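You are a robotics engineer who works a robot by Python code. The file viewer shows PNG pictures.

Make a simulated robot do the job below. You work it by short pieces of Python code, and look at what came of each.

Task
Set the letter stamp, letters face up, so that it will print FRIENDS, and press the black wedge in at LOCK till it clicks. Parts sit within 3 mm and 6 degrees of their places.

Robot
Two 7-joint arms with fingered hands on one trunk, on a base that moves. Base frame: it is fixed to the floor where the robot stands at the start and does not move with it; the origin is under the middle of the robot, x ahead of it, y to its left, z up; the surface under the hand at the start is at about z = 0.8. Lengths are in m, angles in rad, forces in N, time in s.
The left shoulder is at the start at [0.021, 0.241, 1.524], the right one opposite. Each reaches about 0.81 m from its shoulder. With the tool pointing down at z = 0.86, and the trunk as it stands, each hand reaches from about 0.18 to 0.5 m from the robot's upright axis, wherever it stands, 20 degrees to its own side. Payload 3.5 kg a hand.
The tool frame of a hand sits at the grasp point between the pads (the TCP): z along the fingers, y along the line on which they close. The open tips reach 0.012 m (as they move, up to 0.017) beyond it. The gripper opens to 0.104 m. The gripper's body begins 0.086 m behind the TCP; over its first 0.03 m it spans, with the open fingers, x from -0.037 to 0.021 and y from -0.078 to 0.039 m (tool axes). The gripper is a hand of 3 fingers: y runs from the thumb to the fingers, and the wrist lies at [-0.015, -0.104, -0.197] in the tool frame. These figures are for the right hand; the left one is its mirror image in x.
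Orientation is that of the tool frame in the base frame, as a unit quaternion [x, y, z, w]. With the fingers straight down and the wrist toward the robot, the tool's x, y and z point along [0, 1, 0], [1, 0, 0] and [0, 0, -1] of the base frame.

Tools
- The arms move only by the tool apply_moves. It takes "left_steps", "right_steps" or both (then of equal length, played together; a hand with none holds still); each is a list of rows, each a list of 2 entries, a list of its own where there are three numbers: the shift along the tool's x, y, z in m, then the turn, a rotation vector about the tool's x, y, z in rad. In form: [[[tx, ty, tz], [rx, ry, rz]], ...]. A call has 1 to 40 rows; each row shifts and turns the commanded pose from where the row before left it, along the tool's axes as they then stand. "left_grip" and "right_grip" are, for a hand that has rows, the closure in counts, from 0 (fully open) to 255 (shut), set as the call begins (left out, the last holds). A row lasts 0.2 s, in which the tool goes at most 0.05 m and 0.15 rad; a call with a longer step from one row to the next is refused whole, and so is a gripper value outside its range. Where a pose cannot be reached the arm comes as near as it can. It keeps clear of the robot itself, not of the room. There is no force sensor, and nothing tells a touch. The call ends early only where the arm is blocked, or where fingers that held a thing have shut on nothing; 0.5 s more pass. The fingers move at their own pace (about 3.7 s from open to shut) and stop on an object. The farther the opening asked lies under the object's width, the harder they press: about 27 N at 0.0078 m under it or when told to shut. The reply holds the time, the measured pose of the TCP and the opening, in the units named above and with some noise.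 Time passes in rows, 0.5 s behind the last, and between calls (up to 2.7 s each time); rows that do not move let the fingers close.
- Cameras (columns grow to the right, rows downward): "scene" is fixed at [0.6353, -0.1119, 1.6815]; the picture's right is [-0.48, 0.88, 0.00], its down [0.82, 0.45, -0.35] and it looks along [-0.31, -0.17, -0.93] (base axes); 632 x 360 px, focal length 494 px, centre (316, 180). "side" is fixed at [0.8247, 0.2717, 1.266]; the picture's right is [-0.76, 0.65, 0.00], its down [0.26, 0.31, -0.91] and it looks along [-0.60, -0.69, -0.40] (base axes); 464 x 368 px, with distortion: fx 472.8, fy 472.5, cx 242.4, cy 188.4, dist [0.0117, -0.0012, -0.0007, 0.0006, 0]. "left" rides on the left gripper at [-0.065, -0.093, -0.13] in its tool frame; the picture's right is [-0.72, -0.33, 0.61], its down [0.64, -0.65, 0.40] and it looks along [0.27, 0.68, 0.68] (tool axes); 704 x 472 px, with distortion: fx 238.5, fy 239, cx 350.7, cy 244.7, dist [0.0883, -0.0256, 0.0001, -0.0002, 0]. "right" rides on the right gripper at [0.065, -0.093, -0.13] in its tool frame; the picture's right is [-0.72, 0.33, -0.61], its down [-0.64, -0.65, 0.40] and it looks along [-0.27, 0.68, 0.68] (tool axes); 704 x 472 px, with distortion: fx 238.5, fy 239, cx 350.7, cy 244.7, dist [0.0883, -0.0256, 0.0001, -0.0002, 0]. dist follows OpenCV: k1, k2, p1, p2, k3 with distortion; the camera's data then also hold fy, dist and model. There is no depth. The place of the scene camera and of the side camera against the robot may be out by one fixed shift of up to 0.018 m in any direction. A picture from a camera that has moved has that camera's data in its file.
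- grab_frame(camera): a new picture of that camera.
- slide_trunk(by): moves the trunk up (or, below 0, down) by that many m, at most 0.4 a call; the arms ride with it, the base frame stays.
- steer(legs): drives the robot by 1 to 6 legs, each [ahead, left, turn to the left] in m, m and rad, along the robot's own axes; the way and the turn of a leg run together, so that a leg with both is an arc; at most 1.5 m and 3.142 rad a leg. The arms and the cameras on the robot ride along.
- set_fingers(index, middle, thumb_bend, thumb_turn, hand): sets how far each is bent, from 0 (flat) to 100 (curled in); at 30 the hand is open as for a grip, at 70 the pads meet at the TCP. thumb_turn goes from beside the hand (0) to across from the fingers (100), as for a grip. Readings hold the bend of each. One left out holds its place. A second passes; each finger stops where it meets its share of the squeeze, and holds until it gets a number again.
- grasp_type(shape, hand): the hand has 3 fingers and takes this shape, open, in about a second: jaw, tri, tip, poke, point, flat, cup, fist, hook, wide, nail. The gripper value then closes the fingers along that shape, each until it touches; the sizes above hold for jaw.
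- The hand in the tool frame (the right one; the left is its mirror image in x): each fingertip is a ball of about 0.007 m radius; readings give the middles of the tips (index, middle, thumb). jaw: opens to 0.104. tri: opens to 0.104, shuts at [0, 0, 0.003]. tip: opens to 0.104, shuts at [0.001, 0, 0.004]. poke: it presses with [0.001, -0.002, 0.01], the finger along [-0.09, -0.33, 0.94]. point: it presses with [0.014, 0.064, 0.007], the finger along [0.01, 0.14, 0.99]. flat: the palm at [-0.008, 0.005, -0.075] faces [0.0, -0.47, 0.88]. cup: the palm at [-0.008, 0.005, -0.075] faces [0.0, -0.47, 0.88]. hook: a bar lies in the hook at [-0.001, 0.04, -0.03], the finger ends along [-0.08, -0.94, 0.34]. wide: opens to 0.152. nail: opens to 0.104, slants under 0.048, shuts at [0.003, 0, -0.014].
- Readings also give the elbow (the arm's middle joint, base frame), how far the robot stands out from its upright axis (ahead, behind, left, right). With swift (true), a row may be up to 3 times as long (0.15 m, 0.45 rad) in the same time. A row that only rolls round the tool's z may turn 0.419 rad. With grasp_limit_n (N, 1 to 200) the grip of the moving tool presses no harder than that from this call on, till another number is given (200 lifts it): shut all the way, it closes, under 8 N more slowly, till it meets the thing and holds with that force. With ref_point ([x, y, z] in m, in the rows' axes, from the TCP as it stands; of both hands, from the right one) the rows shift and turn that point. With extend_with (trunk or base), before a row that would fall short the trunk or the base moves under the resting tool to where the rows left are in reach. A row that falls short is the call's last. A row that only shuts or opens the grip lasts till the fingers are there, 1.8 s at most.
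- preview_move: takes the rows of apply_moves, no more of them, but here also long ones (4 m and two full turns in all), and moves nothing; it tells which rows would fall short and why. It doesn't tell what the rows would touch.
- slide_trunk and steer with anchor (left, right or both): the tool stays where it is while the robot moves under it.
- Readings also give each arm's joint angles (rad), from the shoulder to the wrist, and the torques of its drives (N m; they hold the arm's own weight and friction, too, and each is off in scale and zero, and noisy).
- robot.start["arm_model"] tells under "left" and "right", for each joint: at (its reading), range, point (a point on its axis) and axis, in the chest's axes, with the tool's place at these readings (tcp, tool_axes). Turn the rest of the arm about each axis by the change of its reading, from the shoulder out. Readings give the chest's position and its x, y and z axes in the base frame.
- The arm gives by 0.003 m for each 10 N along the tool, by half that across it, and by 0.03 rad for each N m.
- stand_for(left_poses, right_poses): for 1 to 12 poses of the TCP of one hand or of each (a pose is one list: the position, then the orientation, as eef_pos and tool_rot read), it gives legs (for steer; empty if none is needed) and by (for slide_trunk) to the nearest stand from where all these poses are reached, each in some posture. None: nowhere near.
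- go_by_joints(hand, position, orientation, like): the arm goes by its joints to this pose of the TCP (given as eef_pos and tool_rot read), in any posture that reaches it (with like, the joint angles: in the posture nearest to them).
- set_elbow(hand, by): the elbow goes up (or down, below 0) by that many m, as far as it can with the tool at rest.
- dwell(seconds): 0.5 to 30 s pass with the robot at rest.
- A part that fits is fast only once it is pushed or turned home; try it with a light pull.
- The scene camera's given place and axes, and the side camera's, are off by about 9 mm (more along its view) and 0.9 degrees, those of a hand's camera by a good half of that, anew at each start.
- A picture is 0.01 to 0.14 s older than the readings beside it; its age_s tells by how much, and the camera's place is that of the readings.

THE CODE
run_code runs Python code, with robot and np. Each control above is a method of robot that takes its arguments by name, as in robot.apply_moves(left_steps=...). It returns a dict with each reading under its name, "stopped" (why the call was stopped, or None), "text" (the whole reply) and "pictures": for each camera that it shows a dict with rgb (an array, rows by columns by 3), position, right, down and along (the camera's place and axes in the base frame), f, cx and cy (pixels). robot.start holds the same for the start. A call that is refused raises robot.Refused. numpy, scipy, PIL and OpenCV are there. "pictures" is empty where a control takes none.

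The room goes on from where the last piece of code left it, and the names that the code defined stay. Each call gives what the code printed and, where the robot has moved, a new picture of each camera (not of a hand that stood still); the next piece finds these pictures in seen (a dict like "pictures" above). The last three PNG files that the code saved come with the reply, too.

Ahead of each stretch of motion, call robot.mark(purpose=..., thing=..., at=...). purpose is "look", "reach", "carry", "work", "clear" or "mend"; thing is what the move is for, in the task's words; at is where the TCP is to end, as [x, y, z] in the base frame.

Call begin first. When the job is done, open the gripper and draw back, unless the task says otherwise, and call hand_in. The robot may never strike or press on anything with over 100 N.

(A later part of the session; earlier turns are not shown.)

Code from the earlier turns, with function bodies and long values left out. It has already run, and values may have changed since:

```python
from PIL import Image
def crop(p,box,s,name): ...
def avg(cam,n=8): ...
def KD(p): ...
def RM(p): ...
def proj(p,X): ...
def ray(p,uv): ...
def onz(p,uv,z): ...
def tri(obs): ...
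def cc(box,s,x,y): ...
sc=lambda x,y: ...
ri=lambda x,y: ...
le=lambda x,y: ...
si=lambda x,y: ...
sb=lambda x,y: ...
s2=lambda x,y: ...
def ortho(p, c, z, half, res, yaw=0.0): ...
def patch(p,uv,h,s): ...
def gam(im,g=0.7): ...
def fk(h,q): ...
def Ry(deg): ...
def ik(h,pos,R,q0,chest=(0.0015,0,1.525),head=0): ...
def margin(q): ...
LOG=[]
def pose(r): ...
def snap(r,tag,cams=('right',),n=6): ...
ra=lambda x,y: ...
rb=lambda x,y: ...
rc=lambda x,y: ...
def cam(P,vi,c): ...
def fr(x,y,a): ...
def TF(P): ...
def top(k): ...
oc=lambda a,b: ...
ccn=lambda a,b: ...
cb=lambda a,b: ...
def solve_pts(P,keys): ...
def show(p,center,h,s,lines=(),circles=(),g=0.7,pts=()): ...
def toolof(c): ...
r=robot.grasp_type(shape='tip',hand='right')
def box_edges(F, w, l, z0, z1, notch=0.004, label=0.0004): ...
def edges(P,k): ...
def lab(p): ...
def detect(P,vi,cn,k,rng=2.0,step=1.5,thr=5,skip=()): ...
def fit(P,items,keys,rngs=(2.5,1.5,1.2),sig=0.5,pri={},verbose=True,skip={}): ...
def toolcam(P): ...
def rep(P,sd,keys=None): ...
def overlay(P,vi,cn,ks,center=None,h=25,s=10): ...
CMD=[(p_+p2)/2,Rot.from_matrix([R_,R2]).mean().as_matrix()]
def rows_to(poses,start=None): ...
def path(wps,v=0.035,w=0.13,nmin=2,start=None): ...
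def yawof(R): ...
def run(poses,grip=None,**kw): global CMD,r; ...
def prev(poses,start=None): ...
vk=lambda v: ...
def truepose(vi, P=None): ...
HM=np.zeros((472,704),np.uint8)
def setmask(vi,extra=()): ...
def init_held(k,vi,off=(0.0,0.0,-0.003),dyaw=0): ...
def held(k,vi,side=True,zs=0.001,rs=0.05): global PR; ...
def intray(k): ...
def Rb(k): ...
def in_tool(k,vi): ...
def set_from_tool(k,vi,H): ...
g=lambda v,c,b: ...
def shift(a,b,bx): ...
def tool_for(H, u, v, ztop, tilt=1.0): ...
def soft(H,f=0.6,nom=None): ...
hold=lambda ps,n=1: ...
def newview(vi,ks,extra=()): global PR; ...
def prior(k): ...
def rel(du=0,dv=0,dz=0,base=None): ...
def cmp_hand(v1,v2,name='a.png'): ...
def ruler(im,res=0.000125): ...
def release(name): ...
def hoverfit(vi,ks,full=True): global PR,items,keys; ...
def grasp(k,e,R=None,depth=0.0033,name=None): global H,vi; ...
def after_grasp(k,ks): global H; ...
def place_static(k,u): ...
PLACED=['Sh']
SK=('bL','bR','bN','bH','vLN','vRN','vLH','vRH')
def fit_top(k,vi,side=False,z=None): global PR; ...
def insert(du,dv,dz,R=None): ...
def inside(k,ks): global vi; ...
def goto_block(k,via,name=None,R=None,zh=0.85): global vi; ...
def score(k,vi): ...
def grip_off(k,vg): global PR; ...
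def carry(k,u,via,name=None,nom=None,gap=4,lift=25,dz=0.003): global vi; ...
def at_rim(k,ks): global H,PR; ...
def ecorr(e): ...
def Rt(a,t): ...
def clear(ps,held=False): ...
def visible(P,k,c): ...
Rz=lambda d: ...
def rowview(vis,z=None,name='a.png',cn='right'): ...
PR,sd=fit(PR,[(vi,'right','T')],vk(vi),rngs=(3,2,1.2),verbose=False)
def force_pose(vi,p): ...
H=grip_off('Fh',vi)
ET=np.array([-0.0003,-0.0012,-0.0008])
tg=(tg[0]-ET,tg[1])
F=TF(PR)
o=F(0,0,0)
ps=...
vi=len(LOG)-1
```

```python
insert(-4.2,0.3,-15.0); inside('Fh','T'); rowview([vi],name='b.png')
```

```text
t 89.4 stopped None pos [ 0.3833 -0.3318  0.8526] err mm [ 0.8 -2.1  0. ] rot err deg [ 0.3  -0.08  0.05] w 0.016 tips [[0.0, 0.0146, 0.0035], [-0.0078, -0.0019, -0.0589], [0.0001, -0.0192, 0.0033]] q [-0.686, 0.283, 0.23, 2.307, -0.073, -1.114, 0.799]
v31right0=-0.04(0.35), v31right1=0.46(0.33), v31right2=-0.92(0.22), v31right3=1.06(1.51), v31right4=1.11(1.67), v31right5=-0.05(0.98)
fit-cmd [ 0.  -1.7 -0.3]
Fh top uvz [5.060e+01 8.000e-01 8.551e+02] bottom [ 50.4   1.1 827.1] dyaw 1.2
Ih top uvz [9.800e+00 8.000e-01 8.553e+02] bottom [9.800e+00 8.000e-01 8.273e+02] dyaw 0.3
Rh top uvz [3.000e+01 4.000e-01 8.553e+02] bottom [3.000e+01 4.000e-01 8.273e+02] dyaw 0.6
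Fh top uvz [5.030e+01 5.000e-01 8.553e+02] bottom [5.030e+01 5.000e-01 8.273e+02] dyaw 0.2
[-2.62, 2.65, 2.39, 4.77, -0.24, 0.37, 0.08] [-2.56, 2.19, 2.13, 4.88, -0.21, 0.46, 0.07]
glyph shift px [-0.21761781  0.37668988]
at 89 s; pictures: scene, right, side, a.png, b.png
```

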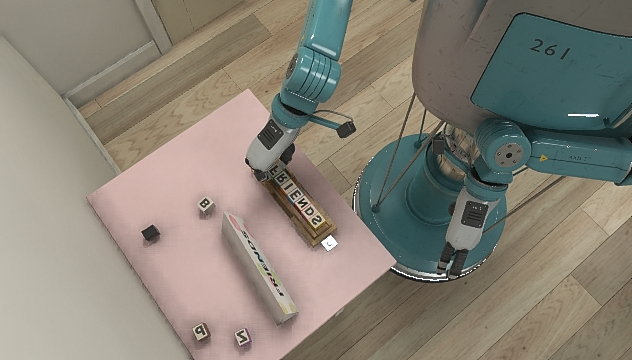

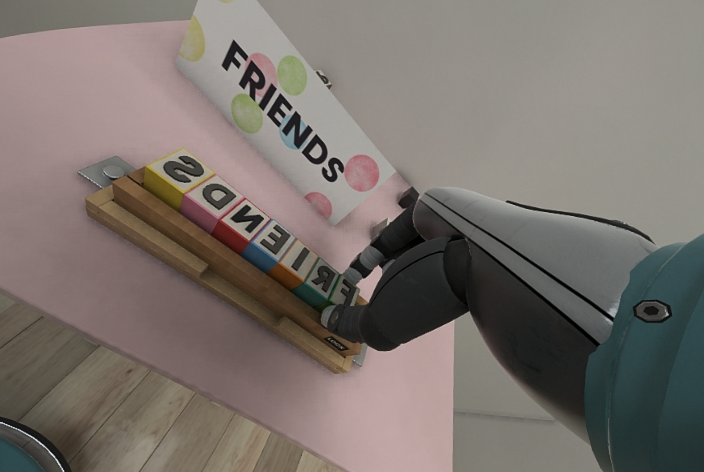

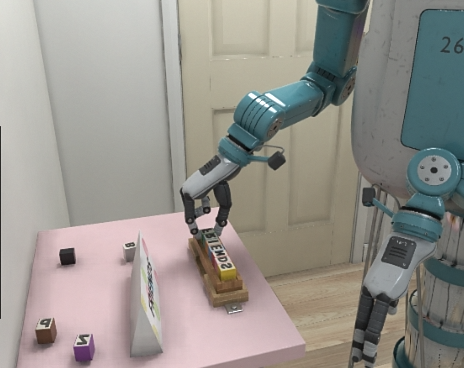

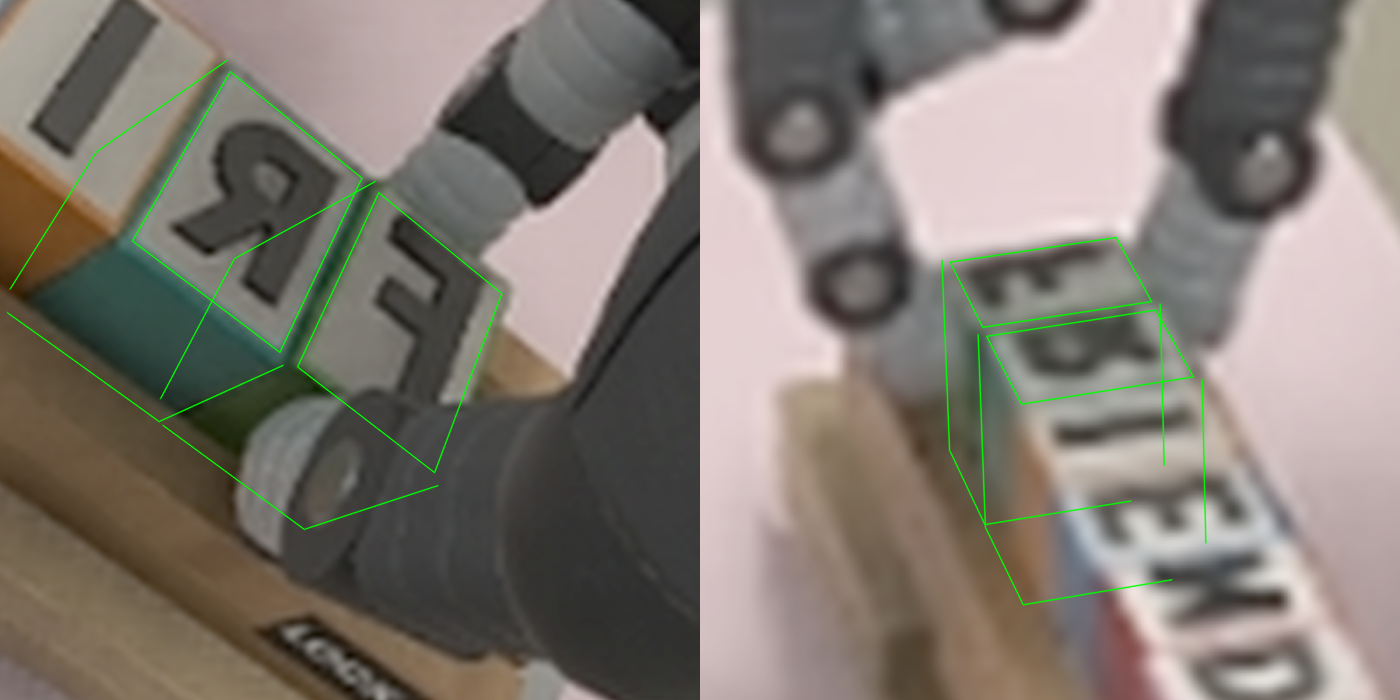

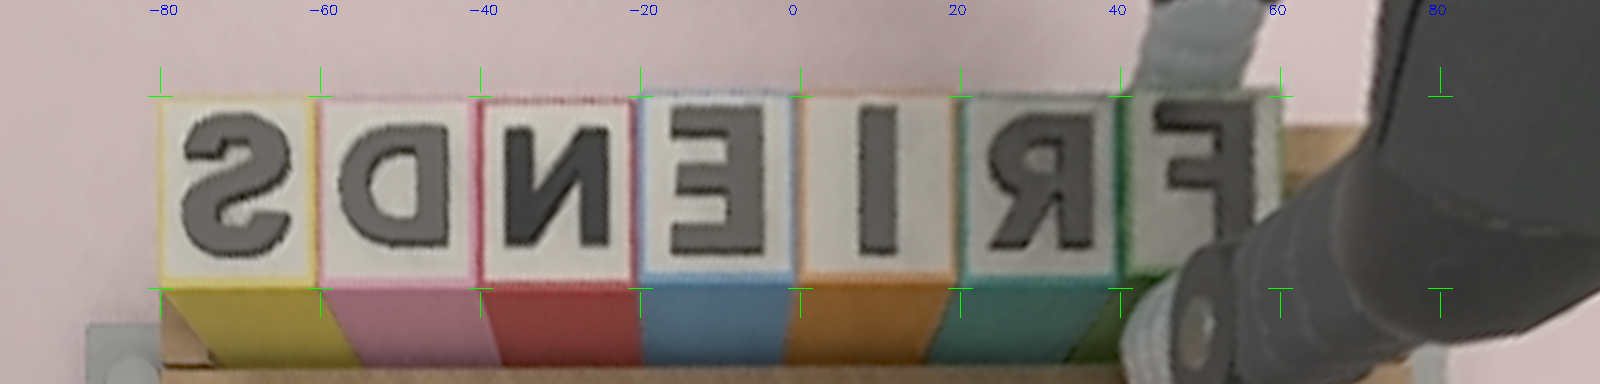

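```python
release('letter F'); PLACED.append('Fh')
n0=len(LOG); goto_block('W',[((0.46,-0.435,0.888),Ry(-25))],name='black wedge',zh=0.848)
if len(LOG)>n0:
    e=hoverfit(vi,'WPZ'); print(np.degrees(PR['Wa']))
    Image.fromarray(np.hstack([overlay(PR,vi,'right','W',None,35,10)])).save('a.png')
```

```text
t 91.0 stopped None pos [ 0.3832 -0.332   0.8525] err mm [ 0.7 -2.3 -0.1] rot err deg [ 0.3  -0.08  0.05] w 0.0387 tips [[0.0002, 0.0257, 0.0033], [-0.0091, -0.0036, -0.0481], [0.0006, -0.0275, 0.0022]] q [-0.686, 0.283, 0.23, 2.307, -0.073, -1.112, 0.799]
every row is in reach
right fingertips at the last pose, as now bent (base frame): [[0.606, -0.489, 0.843], [0.575, -0.484, 0.895], [0.558, -0.465, 0.844]]
t 93.8 stopped None pos [ 0.5833 -0.478   0.8469] err mm [ 1.  -2.3 -1.1] rot err deg [ 0.32 -0.08 -0.04] w 0.0386 tips [[0.0002, 0.0257, 0.0033], [-0.0092, -0.0045, -0.0477], [0.0006, -0.0275, 0.0022]] q [-0.093, 0.712, 0.234, 1.51, 0.367, -0.974, 0.634]
n 6139 rms 0.45
right0=1.49(0.27), right1=-0.39(0.30), right2=-3.70(0.54), right3=-5.65(1.20), right4=-5.80(1.02), right5=2.84(1.27), Wx=582.21(0.37), Wy=-475.78(0.41), Wa=-26.82(0.28), zt=801.00(0.52), tx=399.56(0.40), ty=-283.23(0.37), ta=-23.02(0.09), ztop=838.42(0.51), zf=827.15(0.51), ww=17.52(0.08), wl=24.00(0.11), wh=24.93(0.24), v32right0=0.46(0.36), v32right1=-0.78(0.42), v32right2=-0.33(0.38), v32right3=-1.47(1.53), v32right4=0.33(1.44), v32right5=0.68(1.05)
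fit-cmd [-0.4 -1.3 -2. ] [ 0.3  -0.16 -0.03]
-26.815576220132076
at 94 s; pictures: scene, right, side, a.png
```

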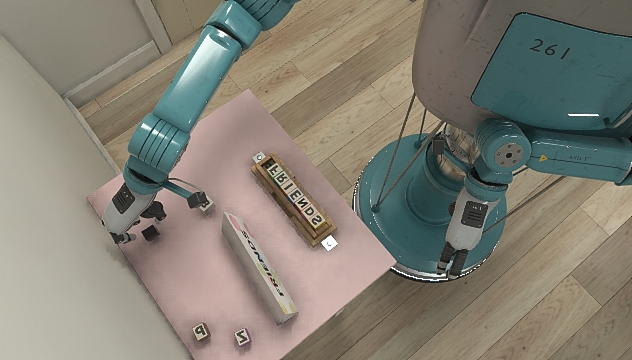

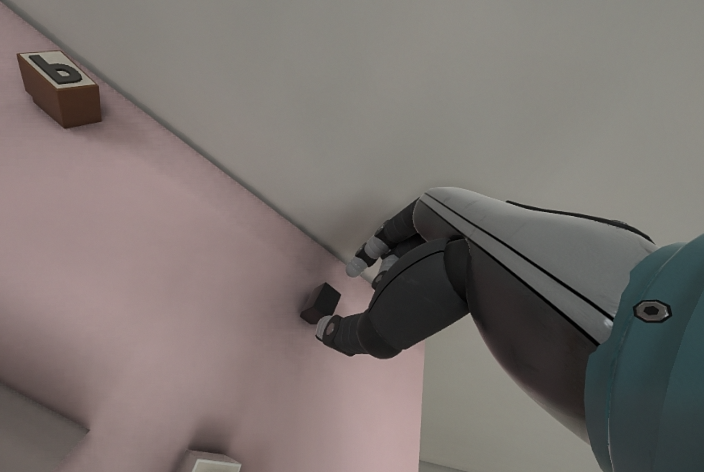

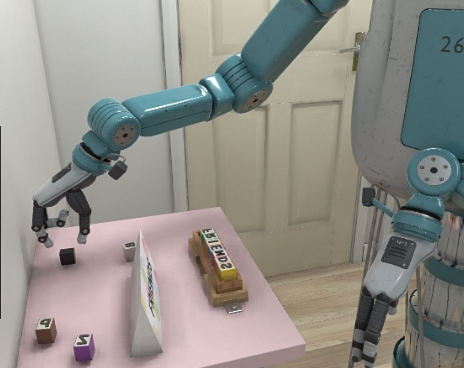

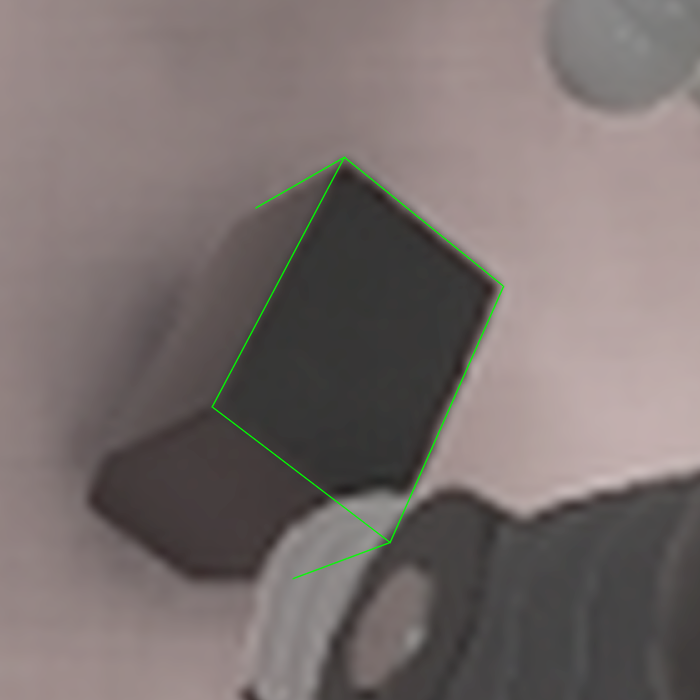

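```python
grasp('W',ecorr(e),depth=0.0018,name='black wedge'); after_grasp('W','PB')
```

```text
t 94.8 stopped None pos [ 0.5837 -0.4773  0.8241] err mm [ 0.4 -1.4 -1. ] rot err deg [ 0.28 -0.23  0.16] w 0.0386 tips [[0.0002, 0.0257, 0.0033], [-0.0092, -0.0045, -0.0477], [0.0006, -0.0275, 0.0022]] q [-0.065, 0.684, 0.206, 1.435, 0.34, -0.911, 0.623]
t 96.5 stopped None pos [ 0.5834 -0.4775  0.8238] err mm [ 0.1 -1.6 -1.3] rot err deg [ 0.12 -0.2   0.  ] w 0.0211 tips [[-0.0003, 0.0173, 0.0043], [-0.0087, -0.0031, -0.0514], [-0.0002, -0.0167, 0.0026]] q [-0.066, 0.684, 0.206, 1.435, 0.34, -0.909, 0.623]
v33right0=-0.24(0.28), v33right1=-0.60(0.32), v33right2=-0.04(0.32), v33right3=-1.00(1.52), v33right4=0.98(1.43), v33right5=-1.06(1.54)
fit-cmd [-0.6 -0.8 -1. ]
Whx=583.78(0.15), Why=-476.68(0.13), Whz=825.93(0.10), Wha=-26.29(0.67), Whrx=-0.55(0.73), Whry=-0.00(0.69)
in tool [ 0.52  0.94 -1.81]
in-hand rot [ 0.6 -0.3 -0.5]
at 97 s; pictures: scene, right, side, a.png
```

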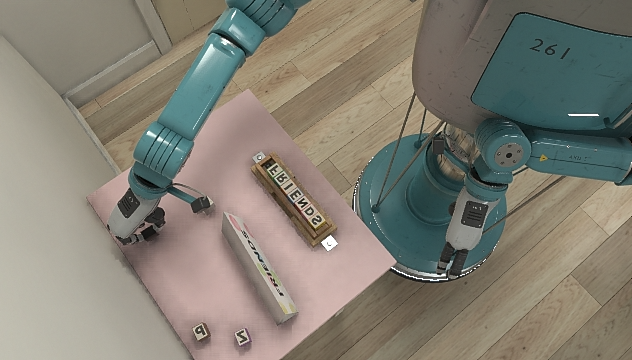

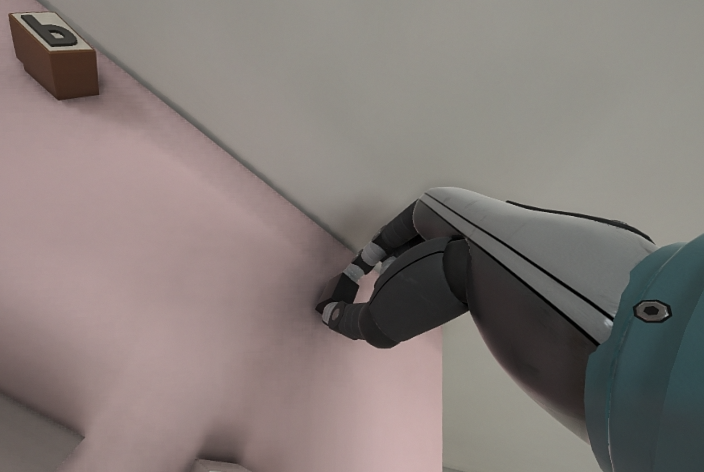

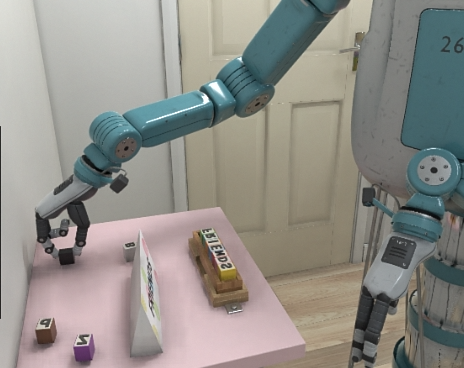

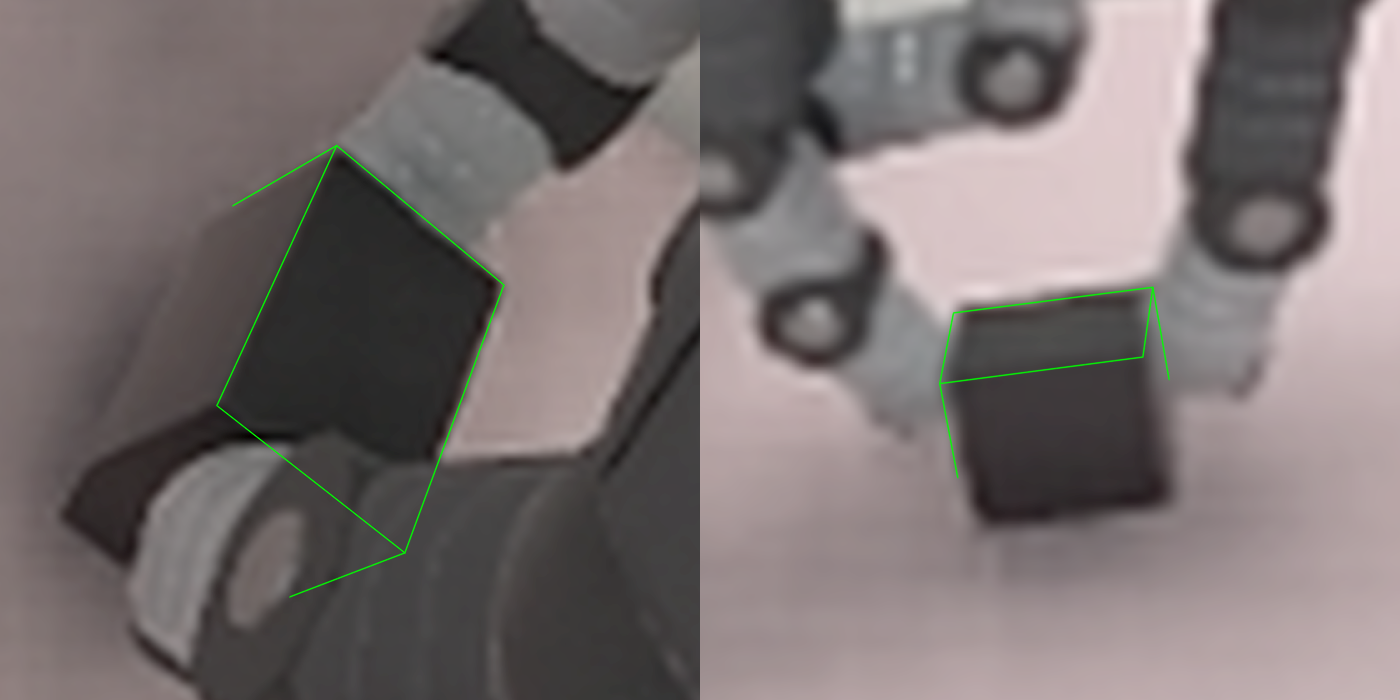

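```python
ET=np.array([-0.0004,-0.0013,-0.0003])
carry('W',70.5,[((0.47,-0.435,0.878),Ry(-25))],name='black wedge',gap=2,lift=25)
for j in PLACED: PR[j+'a']=PR['ta']
set_from_tool('Wh',vi,H); newview(vi,'TB',PLACED+['Wh']); set_from_tool('Wh',vi,H); intray('Wh')
for j in PLACED[-2:]: fit_top(j,vi,z=PR['zf']+PR['bh'])
setmask(vi,PLACED[-1:]); P0=dict(PR); k='Wh'
PR,sd=fit(PR,[(vi,'right',k),(vi,'side',k)],[k+a for a in ['x','y','z','a','rx','ry']],rngs=(1.5,1.0),pri={k+'z':(PR[k+'z'],0.0005),k+'rx':(PR[k+'rx'],0.015),k+'ry':(PR[k+'ry'],0.015)},verbose=False); intray(k); PR=P0
Image.fromarray(np.hstack([overlay(PR,vi,'right',[k,'T'],None,50,7),overlay(PR,vi,'side',[k]+PLACED[-1:],None,25,14)])).save('a.png'); rowview([vi],name='b.png')
```

```text
every row is in reach
right fingertips at the last pose, as now bent (base frame): [[0.387, -0.356, 0.86], [0.363, -0.357, 0.916], [0.355, -0.344, 0.861]]
t 99.3 stopped None pos [ 0.3712 -0.3492  0.864 ] err mm [ 0.7 -0.4 -0.8] rot err deg [ 0.16 -0.03 -0.24] w 0.0209 tips [[0.0012, 0.017, 0.004], [-0.0092, -0.0032, -0.0586], [-0.0002, -0.0167, 0.0026]] q [-0.761, 0.279, 0.311, 2.344, -0.01, -1.066, 0.763]
v34right0=0.30(0.40), v34right1=-0.27(0.34), v34right2=-0.22(0.15), v34right3=0.98(1.33), v34right4=1.71(1.38), v34right5=0.05(0.95)
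fit-cmd [ 0.9 -1.1 -1.1]
Wh top uvz [ 71.8   1.1 865.5] bottom [7.180e+01 7.000e-01 8.406e+02] dyaw 0.2
Rh top uvz [2.960e+01 3.000e-01 8.551e+02] bottom [2.960e+01 3.000e-01 8.272e+02] dyaw 0.3
Fh top uvz [ 50.7   0.9 855.1] bottom [ 50.7   0.9 827.2] dyaw 1.5
Wh top uvz [ 71.6   0.9 865.7] bottom [7.150e+01 4.000e-01 8.408e+02] dyaw 0.3
at 99 s; pictures: scene, right, side, a.png, b.png
```

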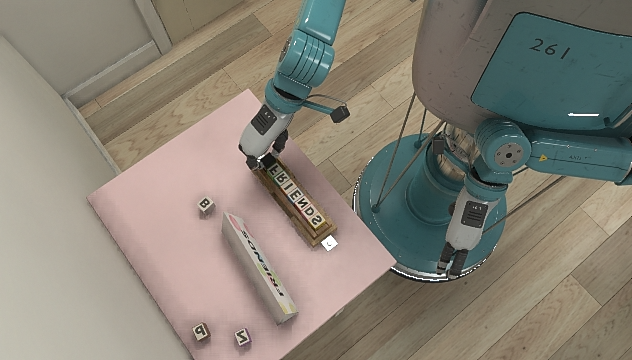

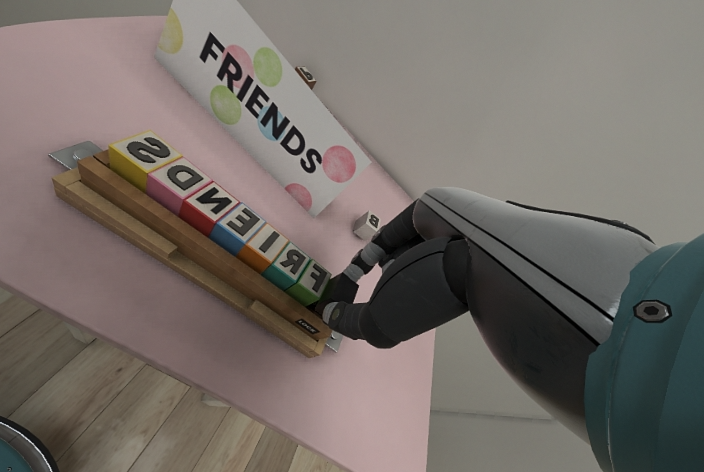

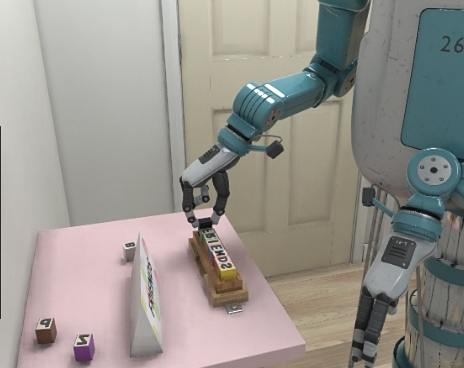

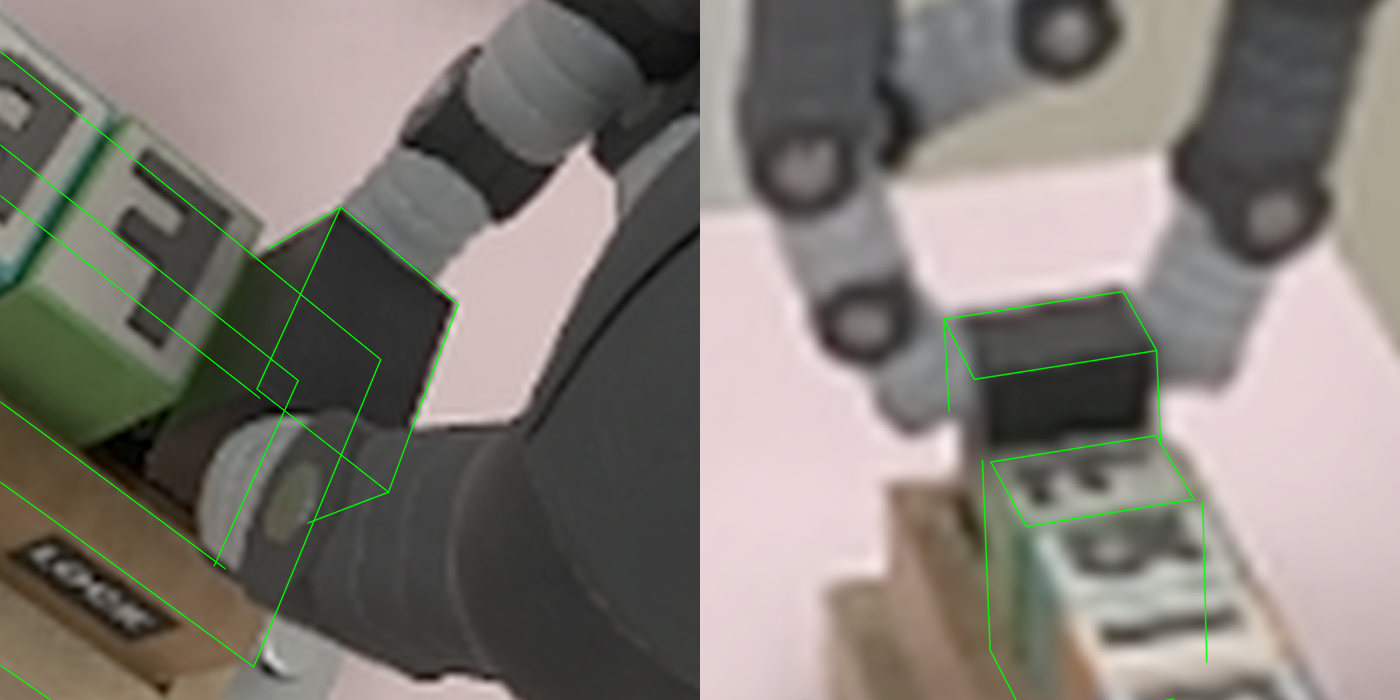

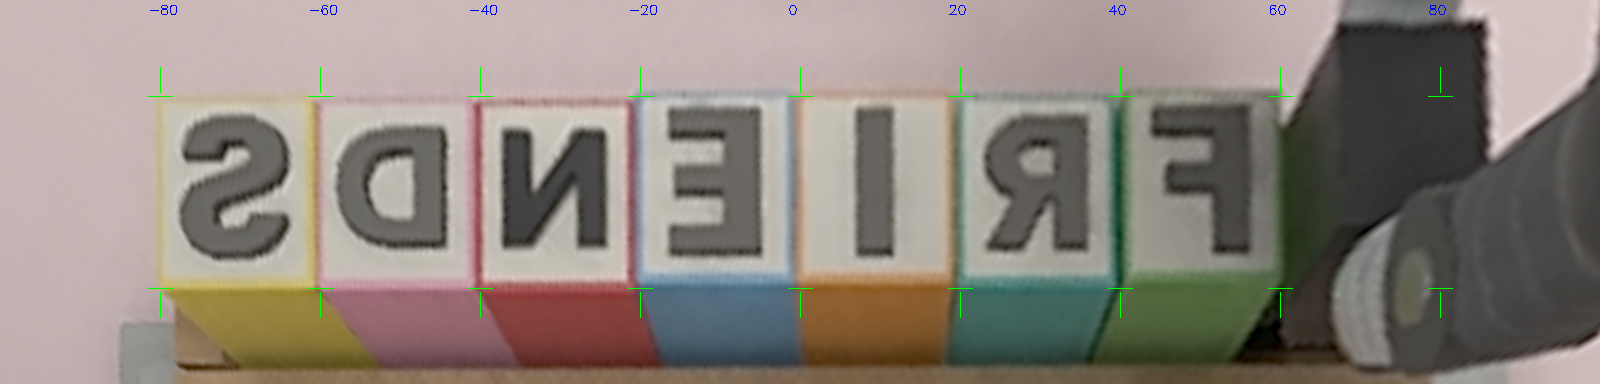

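```python
robot.mark(purpose='work',thing='black wedge',at=list(rel(-1,-0.7,-14)[0]))
r_free=r; v_free=vi
run(hold([rel(-0.9,-0.7,-1.5),rel(-1,-0.7,-5),rel(-1,-0.7,-8.5),rel(-1,-0.7,-11.5),rel(-1,-0.7,-14)],2))
def force(r,r0):
    q=np.array(r['right_joint angles']); p0=fk('right',q)[0]; J=np.array([(fk('right',q+1e-5*np.eye(7)[i])[0]-p0)/1e-5 for i in range(7)])
    f=np.linalg.lstsq(J,np.array(r['right_joint torques'])-r0['right_joint torques'],rcond=None)[0]; print('force on the thing (base)',(np.array(r['chest axes']).T@f).round(1))
def wedge_state(tag):
    global vi,PR
    snap(r,tag,('right','side','scene')); vi=len(LOG)-1; k='Wh'
    set_from_tool(k,vi,H); newview(vi,'TB',PLACED+[k]); set_from_tool(k,vi,H); intray(k); force(r,r_free)
    Image.fromarray(np.hstack([overlay(PR,vi,'right',[k],None,50,7),overlay(PR,vi,'side',[k]+PLACED[-1:],None,25,14)])).save('a.png'); cmp_hand(v_free,vi,'b.png')
wedge_state('inW')
```

```text
t 100.8 stopped None pos [ 0.3716 -0.3482  0.8514] err mm [ 1.3 -0.6  0.6] rot err deg [ 0.16 -0.03 -0.24] w 0.0209 tips [[0.0012, 0.017, 0.004], [-0.0092, -0.0032, -0.0586], [0.0006, -0.0159, 0.0028]] q [-0.757, 0.279, 0.286, 2.304, -0.037, -1.03, 0.782]
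v35right0=0.48(0.40), v35right1=0.23(0.33), v35right2=0.30(0.16), v35right3=1.80(1.36), v35right4=2.47(1.42), v35right5=1.71(0.94)
fit-cmd [ 0.5 -1.   0.1]
Wh top uvz [ 70.9  -0.  852.8] bottom [ 7.100e+01 -3.000e-01  8.278e+02] dyaw 0.3
force on the thing (base) [-0.2  1.1 -1.3]
glyph shift px [-0.0442324 -0.0724403]
at 101 s; pictures: scene, right, side, a.png, b.png
```

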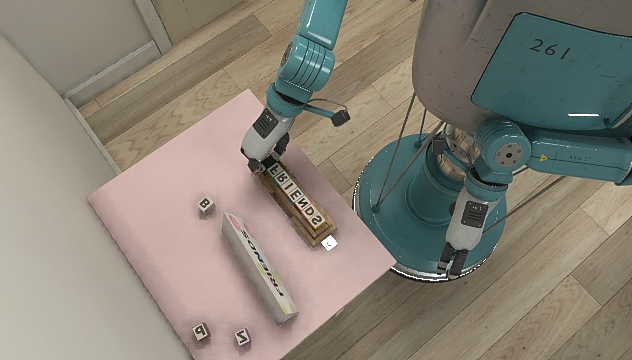

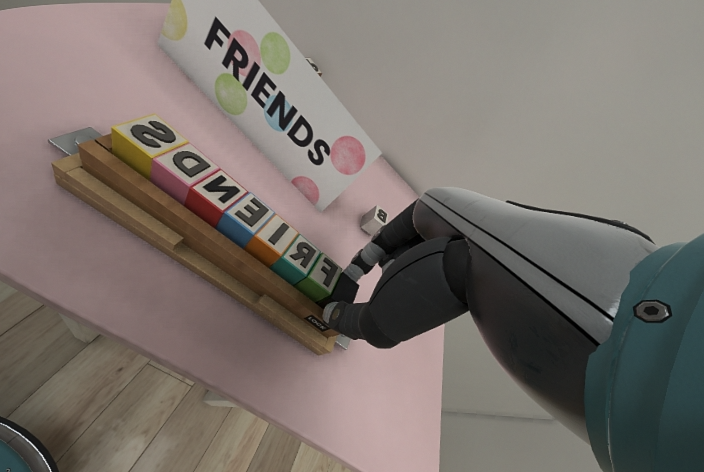

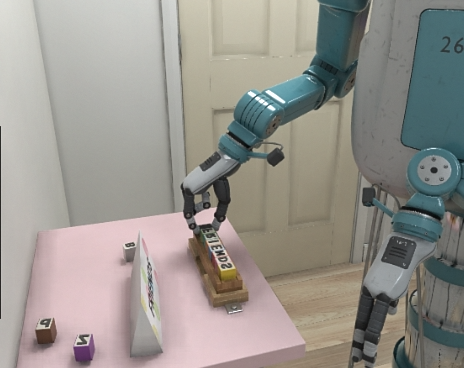

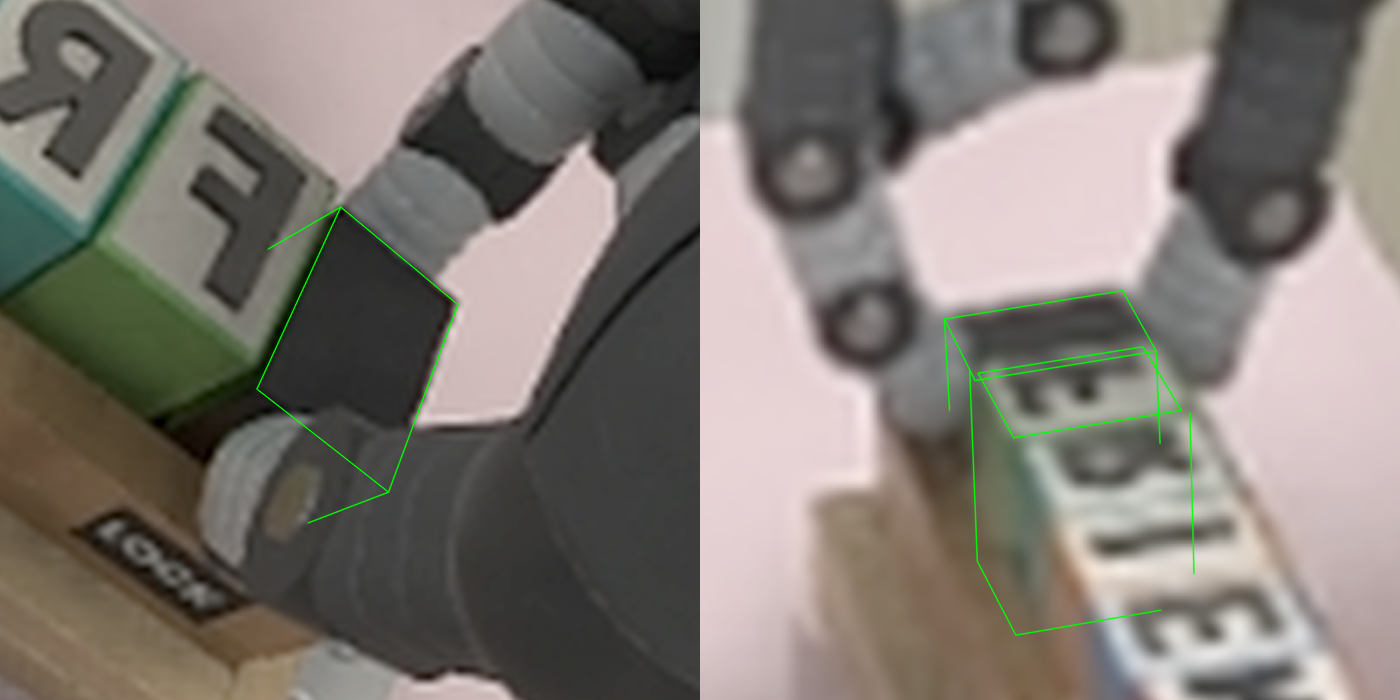

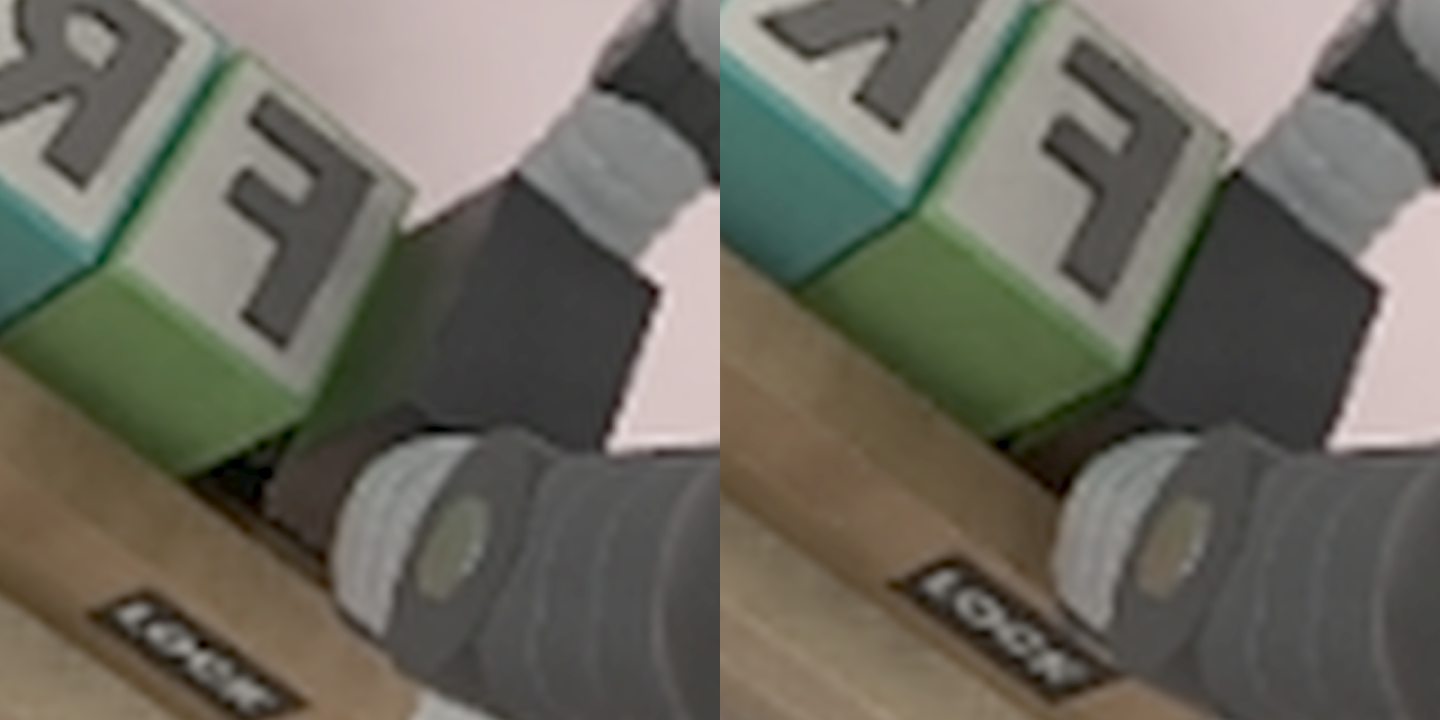

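```python
SEAT=tuple(CMD); r_seat=r
robot.mark(purpose='work',thing='black wedge',at=list(rel(dz=-1)[0]))
run(hold([rel(dz=-1),rel(dz=-2.5),rel(dz=-4),rel(dz=-5.5)],2),grip=255,grasp_limit_n=20)
wedge_state('pressW')
```

```text
t 102.1 stopped None pos [ 0.3713 -0.3486  0.8491] err mm [ 1.  -1.   3.8] rot err deg [ 0.16 -0.45 -0.24] w 0.0198 tips [[0.0002, 0.0172, 0.0032], [-0.0096, -0.0025, -0.0585], [0.0006, -0.0159, 0.0028]] q [-0.754, 0.276, 0.284, 2.293, -0.042, -1.019, 0.782]
v36right0=0.21(0.40), v36right1=-0.67(0.33), v36right2=1.87(0.16), v36right3=1.88(1.37), v36right4=3.78(1.42), v36right5=0.79(0.94)
fit-cmd [ 0.9 -1.3  3.6]
Wh top uvz [7.100e+01 5.000e-01 8.508e+02] bottom [7.100e+01 2.000e-01 8.259e+02] dyaw 0.3
force on the thing (base) [  2.2   1.1 -11.6]
glyph shift px [0.90248513 0.7111317 ]
at 102 s; pictures: scene, side, a.png, b.png
```

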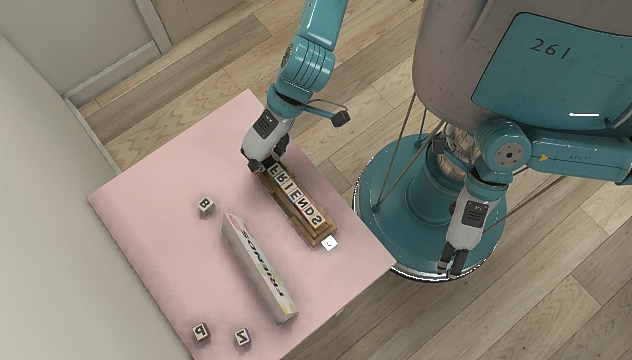

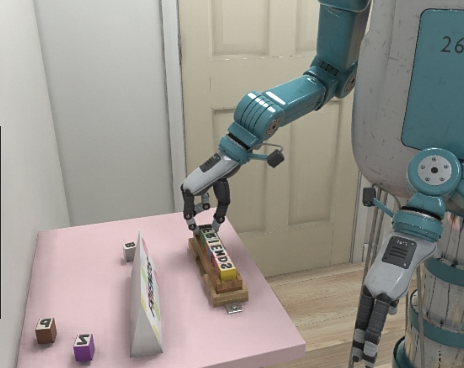

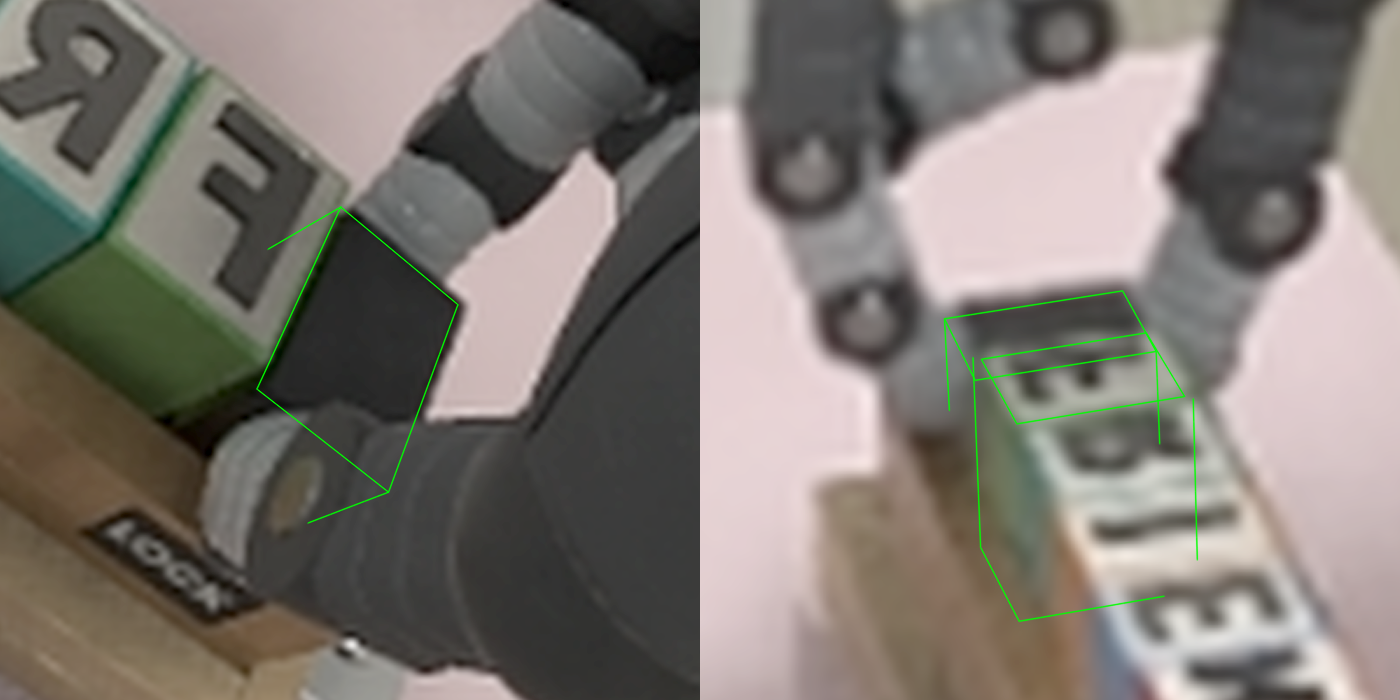

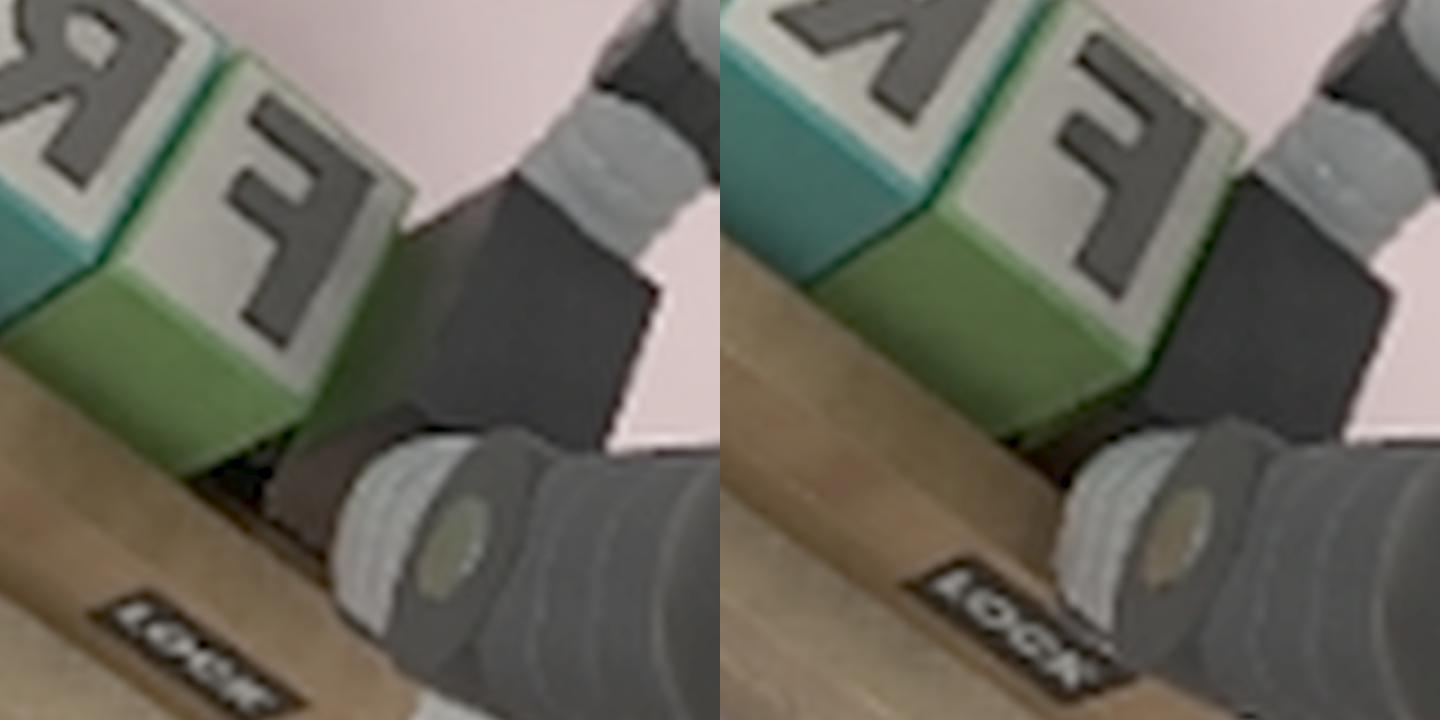

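```python
print(r['text'])
def wview(vis,name='a.png'):
    F=TF(PR); a=[];b=[]
    for v in vis:
        im=gam(ortho(cam(PR,v,'right'),F(0.062,0,0),PR['zf']+PR['wh'],0.03,0.000125,PR['ta']),0.55).copy(); a.append(im)
        c=cam(PR,v,'side'); b.append(gam(patch(c,proj(c,F(0.07,0,0.845))[0],20,12),0.7))
    Image.fromarray(np.vstack([np.hstack(a),np.hstack(b)])).save(name)
def wfit(v):
    global PR
    set_from_tool('Wh',v,H); PR['Whz']=PR['zf']+PR['wh']; PR['Whrx']=PR['Whry']=0.; LOG[v]['mask_right']=HM
    PR,sd=fit(PR,[(v,'right','Wh')],['Whx','Why','Wha'],rngs=(2,1.5,1.0),skip={'Wh':SK+('tL','tN')},verbose=False); intray('Wh'); fit_top('Fh',v)
wview([35,36]); wfit(35); wfit(36)
```

```text
clock: 102.1
left_eef_pos: [0.3371, 0.0014, 0.8192]
left_tool_rot: [0.608, 0.794, -0.001, 0.0]
left_width: 0.1039
left_shape: jaw
left_bend: [30.0, 30.0, 30.0, 97.0]
left_fingertips: [[-0.0062, 0.0577, 0.0026], [0.0111, 0.0594, 0.0038], [-0.0002, -0.059, 0.0015]]
left_joint angles: [0.323, 0.084, -1.396, 1.726, -0.365, -1.574, 1.382]
left_joint torques: [4.14, -3.1, 2.17, 5.62, -0.38, 0.14, 0.02]
left_elbow: [0.1169, 0.2439, 1.0113]
right_eef_pos: [0.3713, -0.3486, 0.8491]
right_tool_rot: [0.835, 0.55, 0.004, 0.001]
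right_width: 0.0198
right_shape: tip
right_bend: [62.0, 100.0, 63.0, 100.0]
right_fingertips: [[0.0002, 0.0172, 0.0032], [-0.0096, -0.0025, -0.0585], [0.0006, -0.0159, 0.0028]]
right_joint angles: [-0.754, 0.276, 0.284, 2.293, -0.042, -1.019, 0.782]
right_joint torques: [-3.82, 0.98, 0.66, 1.24, 0.35, 0.0, 0.02]
right_elbow: [-0.0003, -0.3758, 1.0856]
right joints allow a turn about the tool's z of: [0.524, -1.047]
trunk travel left (down, up): [-0.398, 0.356]
robot x, y, heading: [0.0559, -0.0218, 0.26]
stands out: [0.354, 0.24, 0.304, 0.443]
chest position: [0.0766, -0.0145, 1.3047]
chest axes: [[0.9641, 0.2584, -0.0618], [-0.2589, 0.9659, -0.0006], [0.0595, 0.0165, 0.9981]]
Wh top uvz [7.130e+01 7.000e-01 8.521e+02] bottom [7.130e+01 7.000e-01 8.272e+02] dyaw 0.6
Fh top uvz [5.090e+01 4.000e-01 8.551e+02] bottom [5.090e+01 4.000e-01 8.272e+02] dyaw 1.3
Wh top uvz [7.120e+01 3.000e-01 8.521e+02] bottom [7.120e+01 3.000e-01 8.272e+02] dyaw -0.4
Fh top uvz [5.110e+01 5.000e-01 8.551e+02] bottom [5.110e+01 5.000e-01 8.272e+02] dyaw 0.9
at 102 s; pictures: a.png
```

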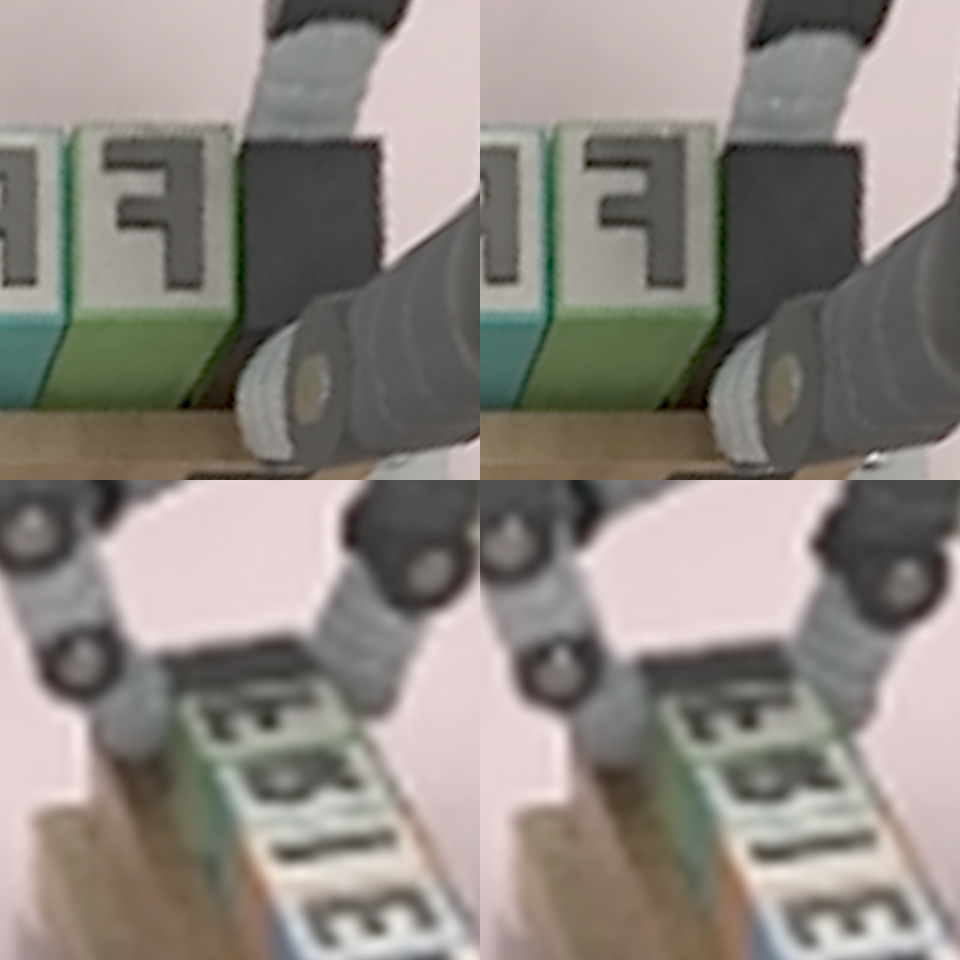

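```python
robot.mark(purpose='work',thing='black wedge',at=list(rel(dz=2,base=SEAT)[0]))
s=lambda z:rel(dz=z,base=SEAT)
run([s(-7),s(-8.5),s(-8.5),s(-8.5),s(-5),s(-1.5),s(0.5),s(2),s(2),s(2)])
wedge_state('pullW'); wview([35,36,vi],'a.png')
def sidecmp(vs,name='b.png'):
    c=cam(PR,0,'side'); Image.fromarray(np.hstack([gam(patch(LOG[v]['side'],proj(c,TF(PR)(0.01,0,0.835))[0],50,8),0.7)[:,130:670] for v in vs])).save(name)
sidecmp([35,vi])
print('side shift: F/R',shift(LOG[35]['side'],LOG[vi]['side'],(205,235,220,247)),'S',shift(LOG[35]['side'],LOG[vi]['side'],(216,258,238,282)))
```

```text
t 104.2 stopped None pos [ 0.3712 -0.3485  0.8518] err mm [ 0.9 -0.9 -1. ] rot err deg [ 0.16 -0.03 -0.14] w 0.0189 tips [[-0.0002, 0.0168, 0.0043], [-0.0096, -0.0025, -0.0585], [0.0006, -0.0159, 0.0028]] q [-0.757, 0.278, 0.288, 2.306, -0.035, -1.031, 0.778]
v37right0=0.53(0.40), v37right1=-0.42(0.33), v37right2=-0.05(0.16), v37right3=1.36(1.35), v37right4=2.74(1.40), v37right5=0.78(0.94)
fit-cmd [ 0.8 -1.2 -1.8]
Wh top uvz [7.100e+01 3.000e-01 8.529e+02] bottom [ 71.   0. 828.] dyaw 0.3
force on the thing (base) [-0.3 -0.3  0.7]
glyph shift px [-0.01205635  0.40061766]
side shift: F/R [-0.10459122 -0.4205853 ] S [-0.02636869  0.02803925]
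at 104 s; pictures: scene, side, a.png, b.png
```

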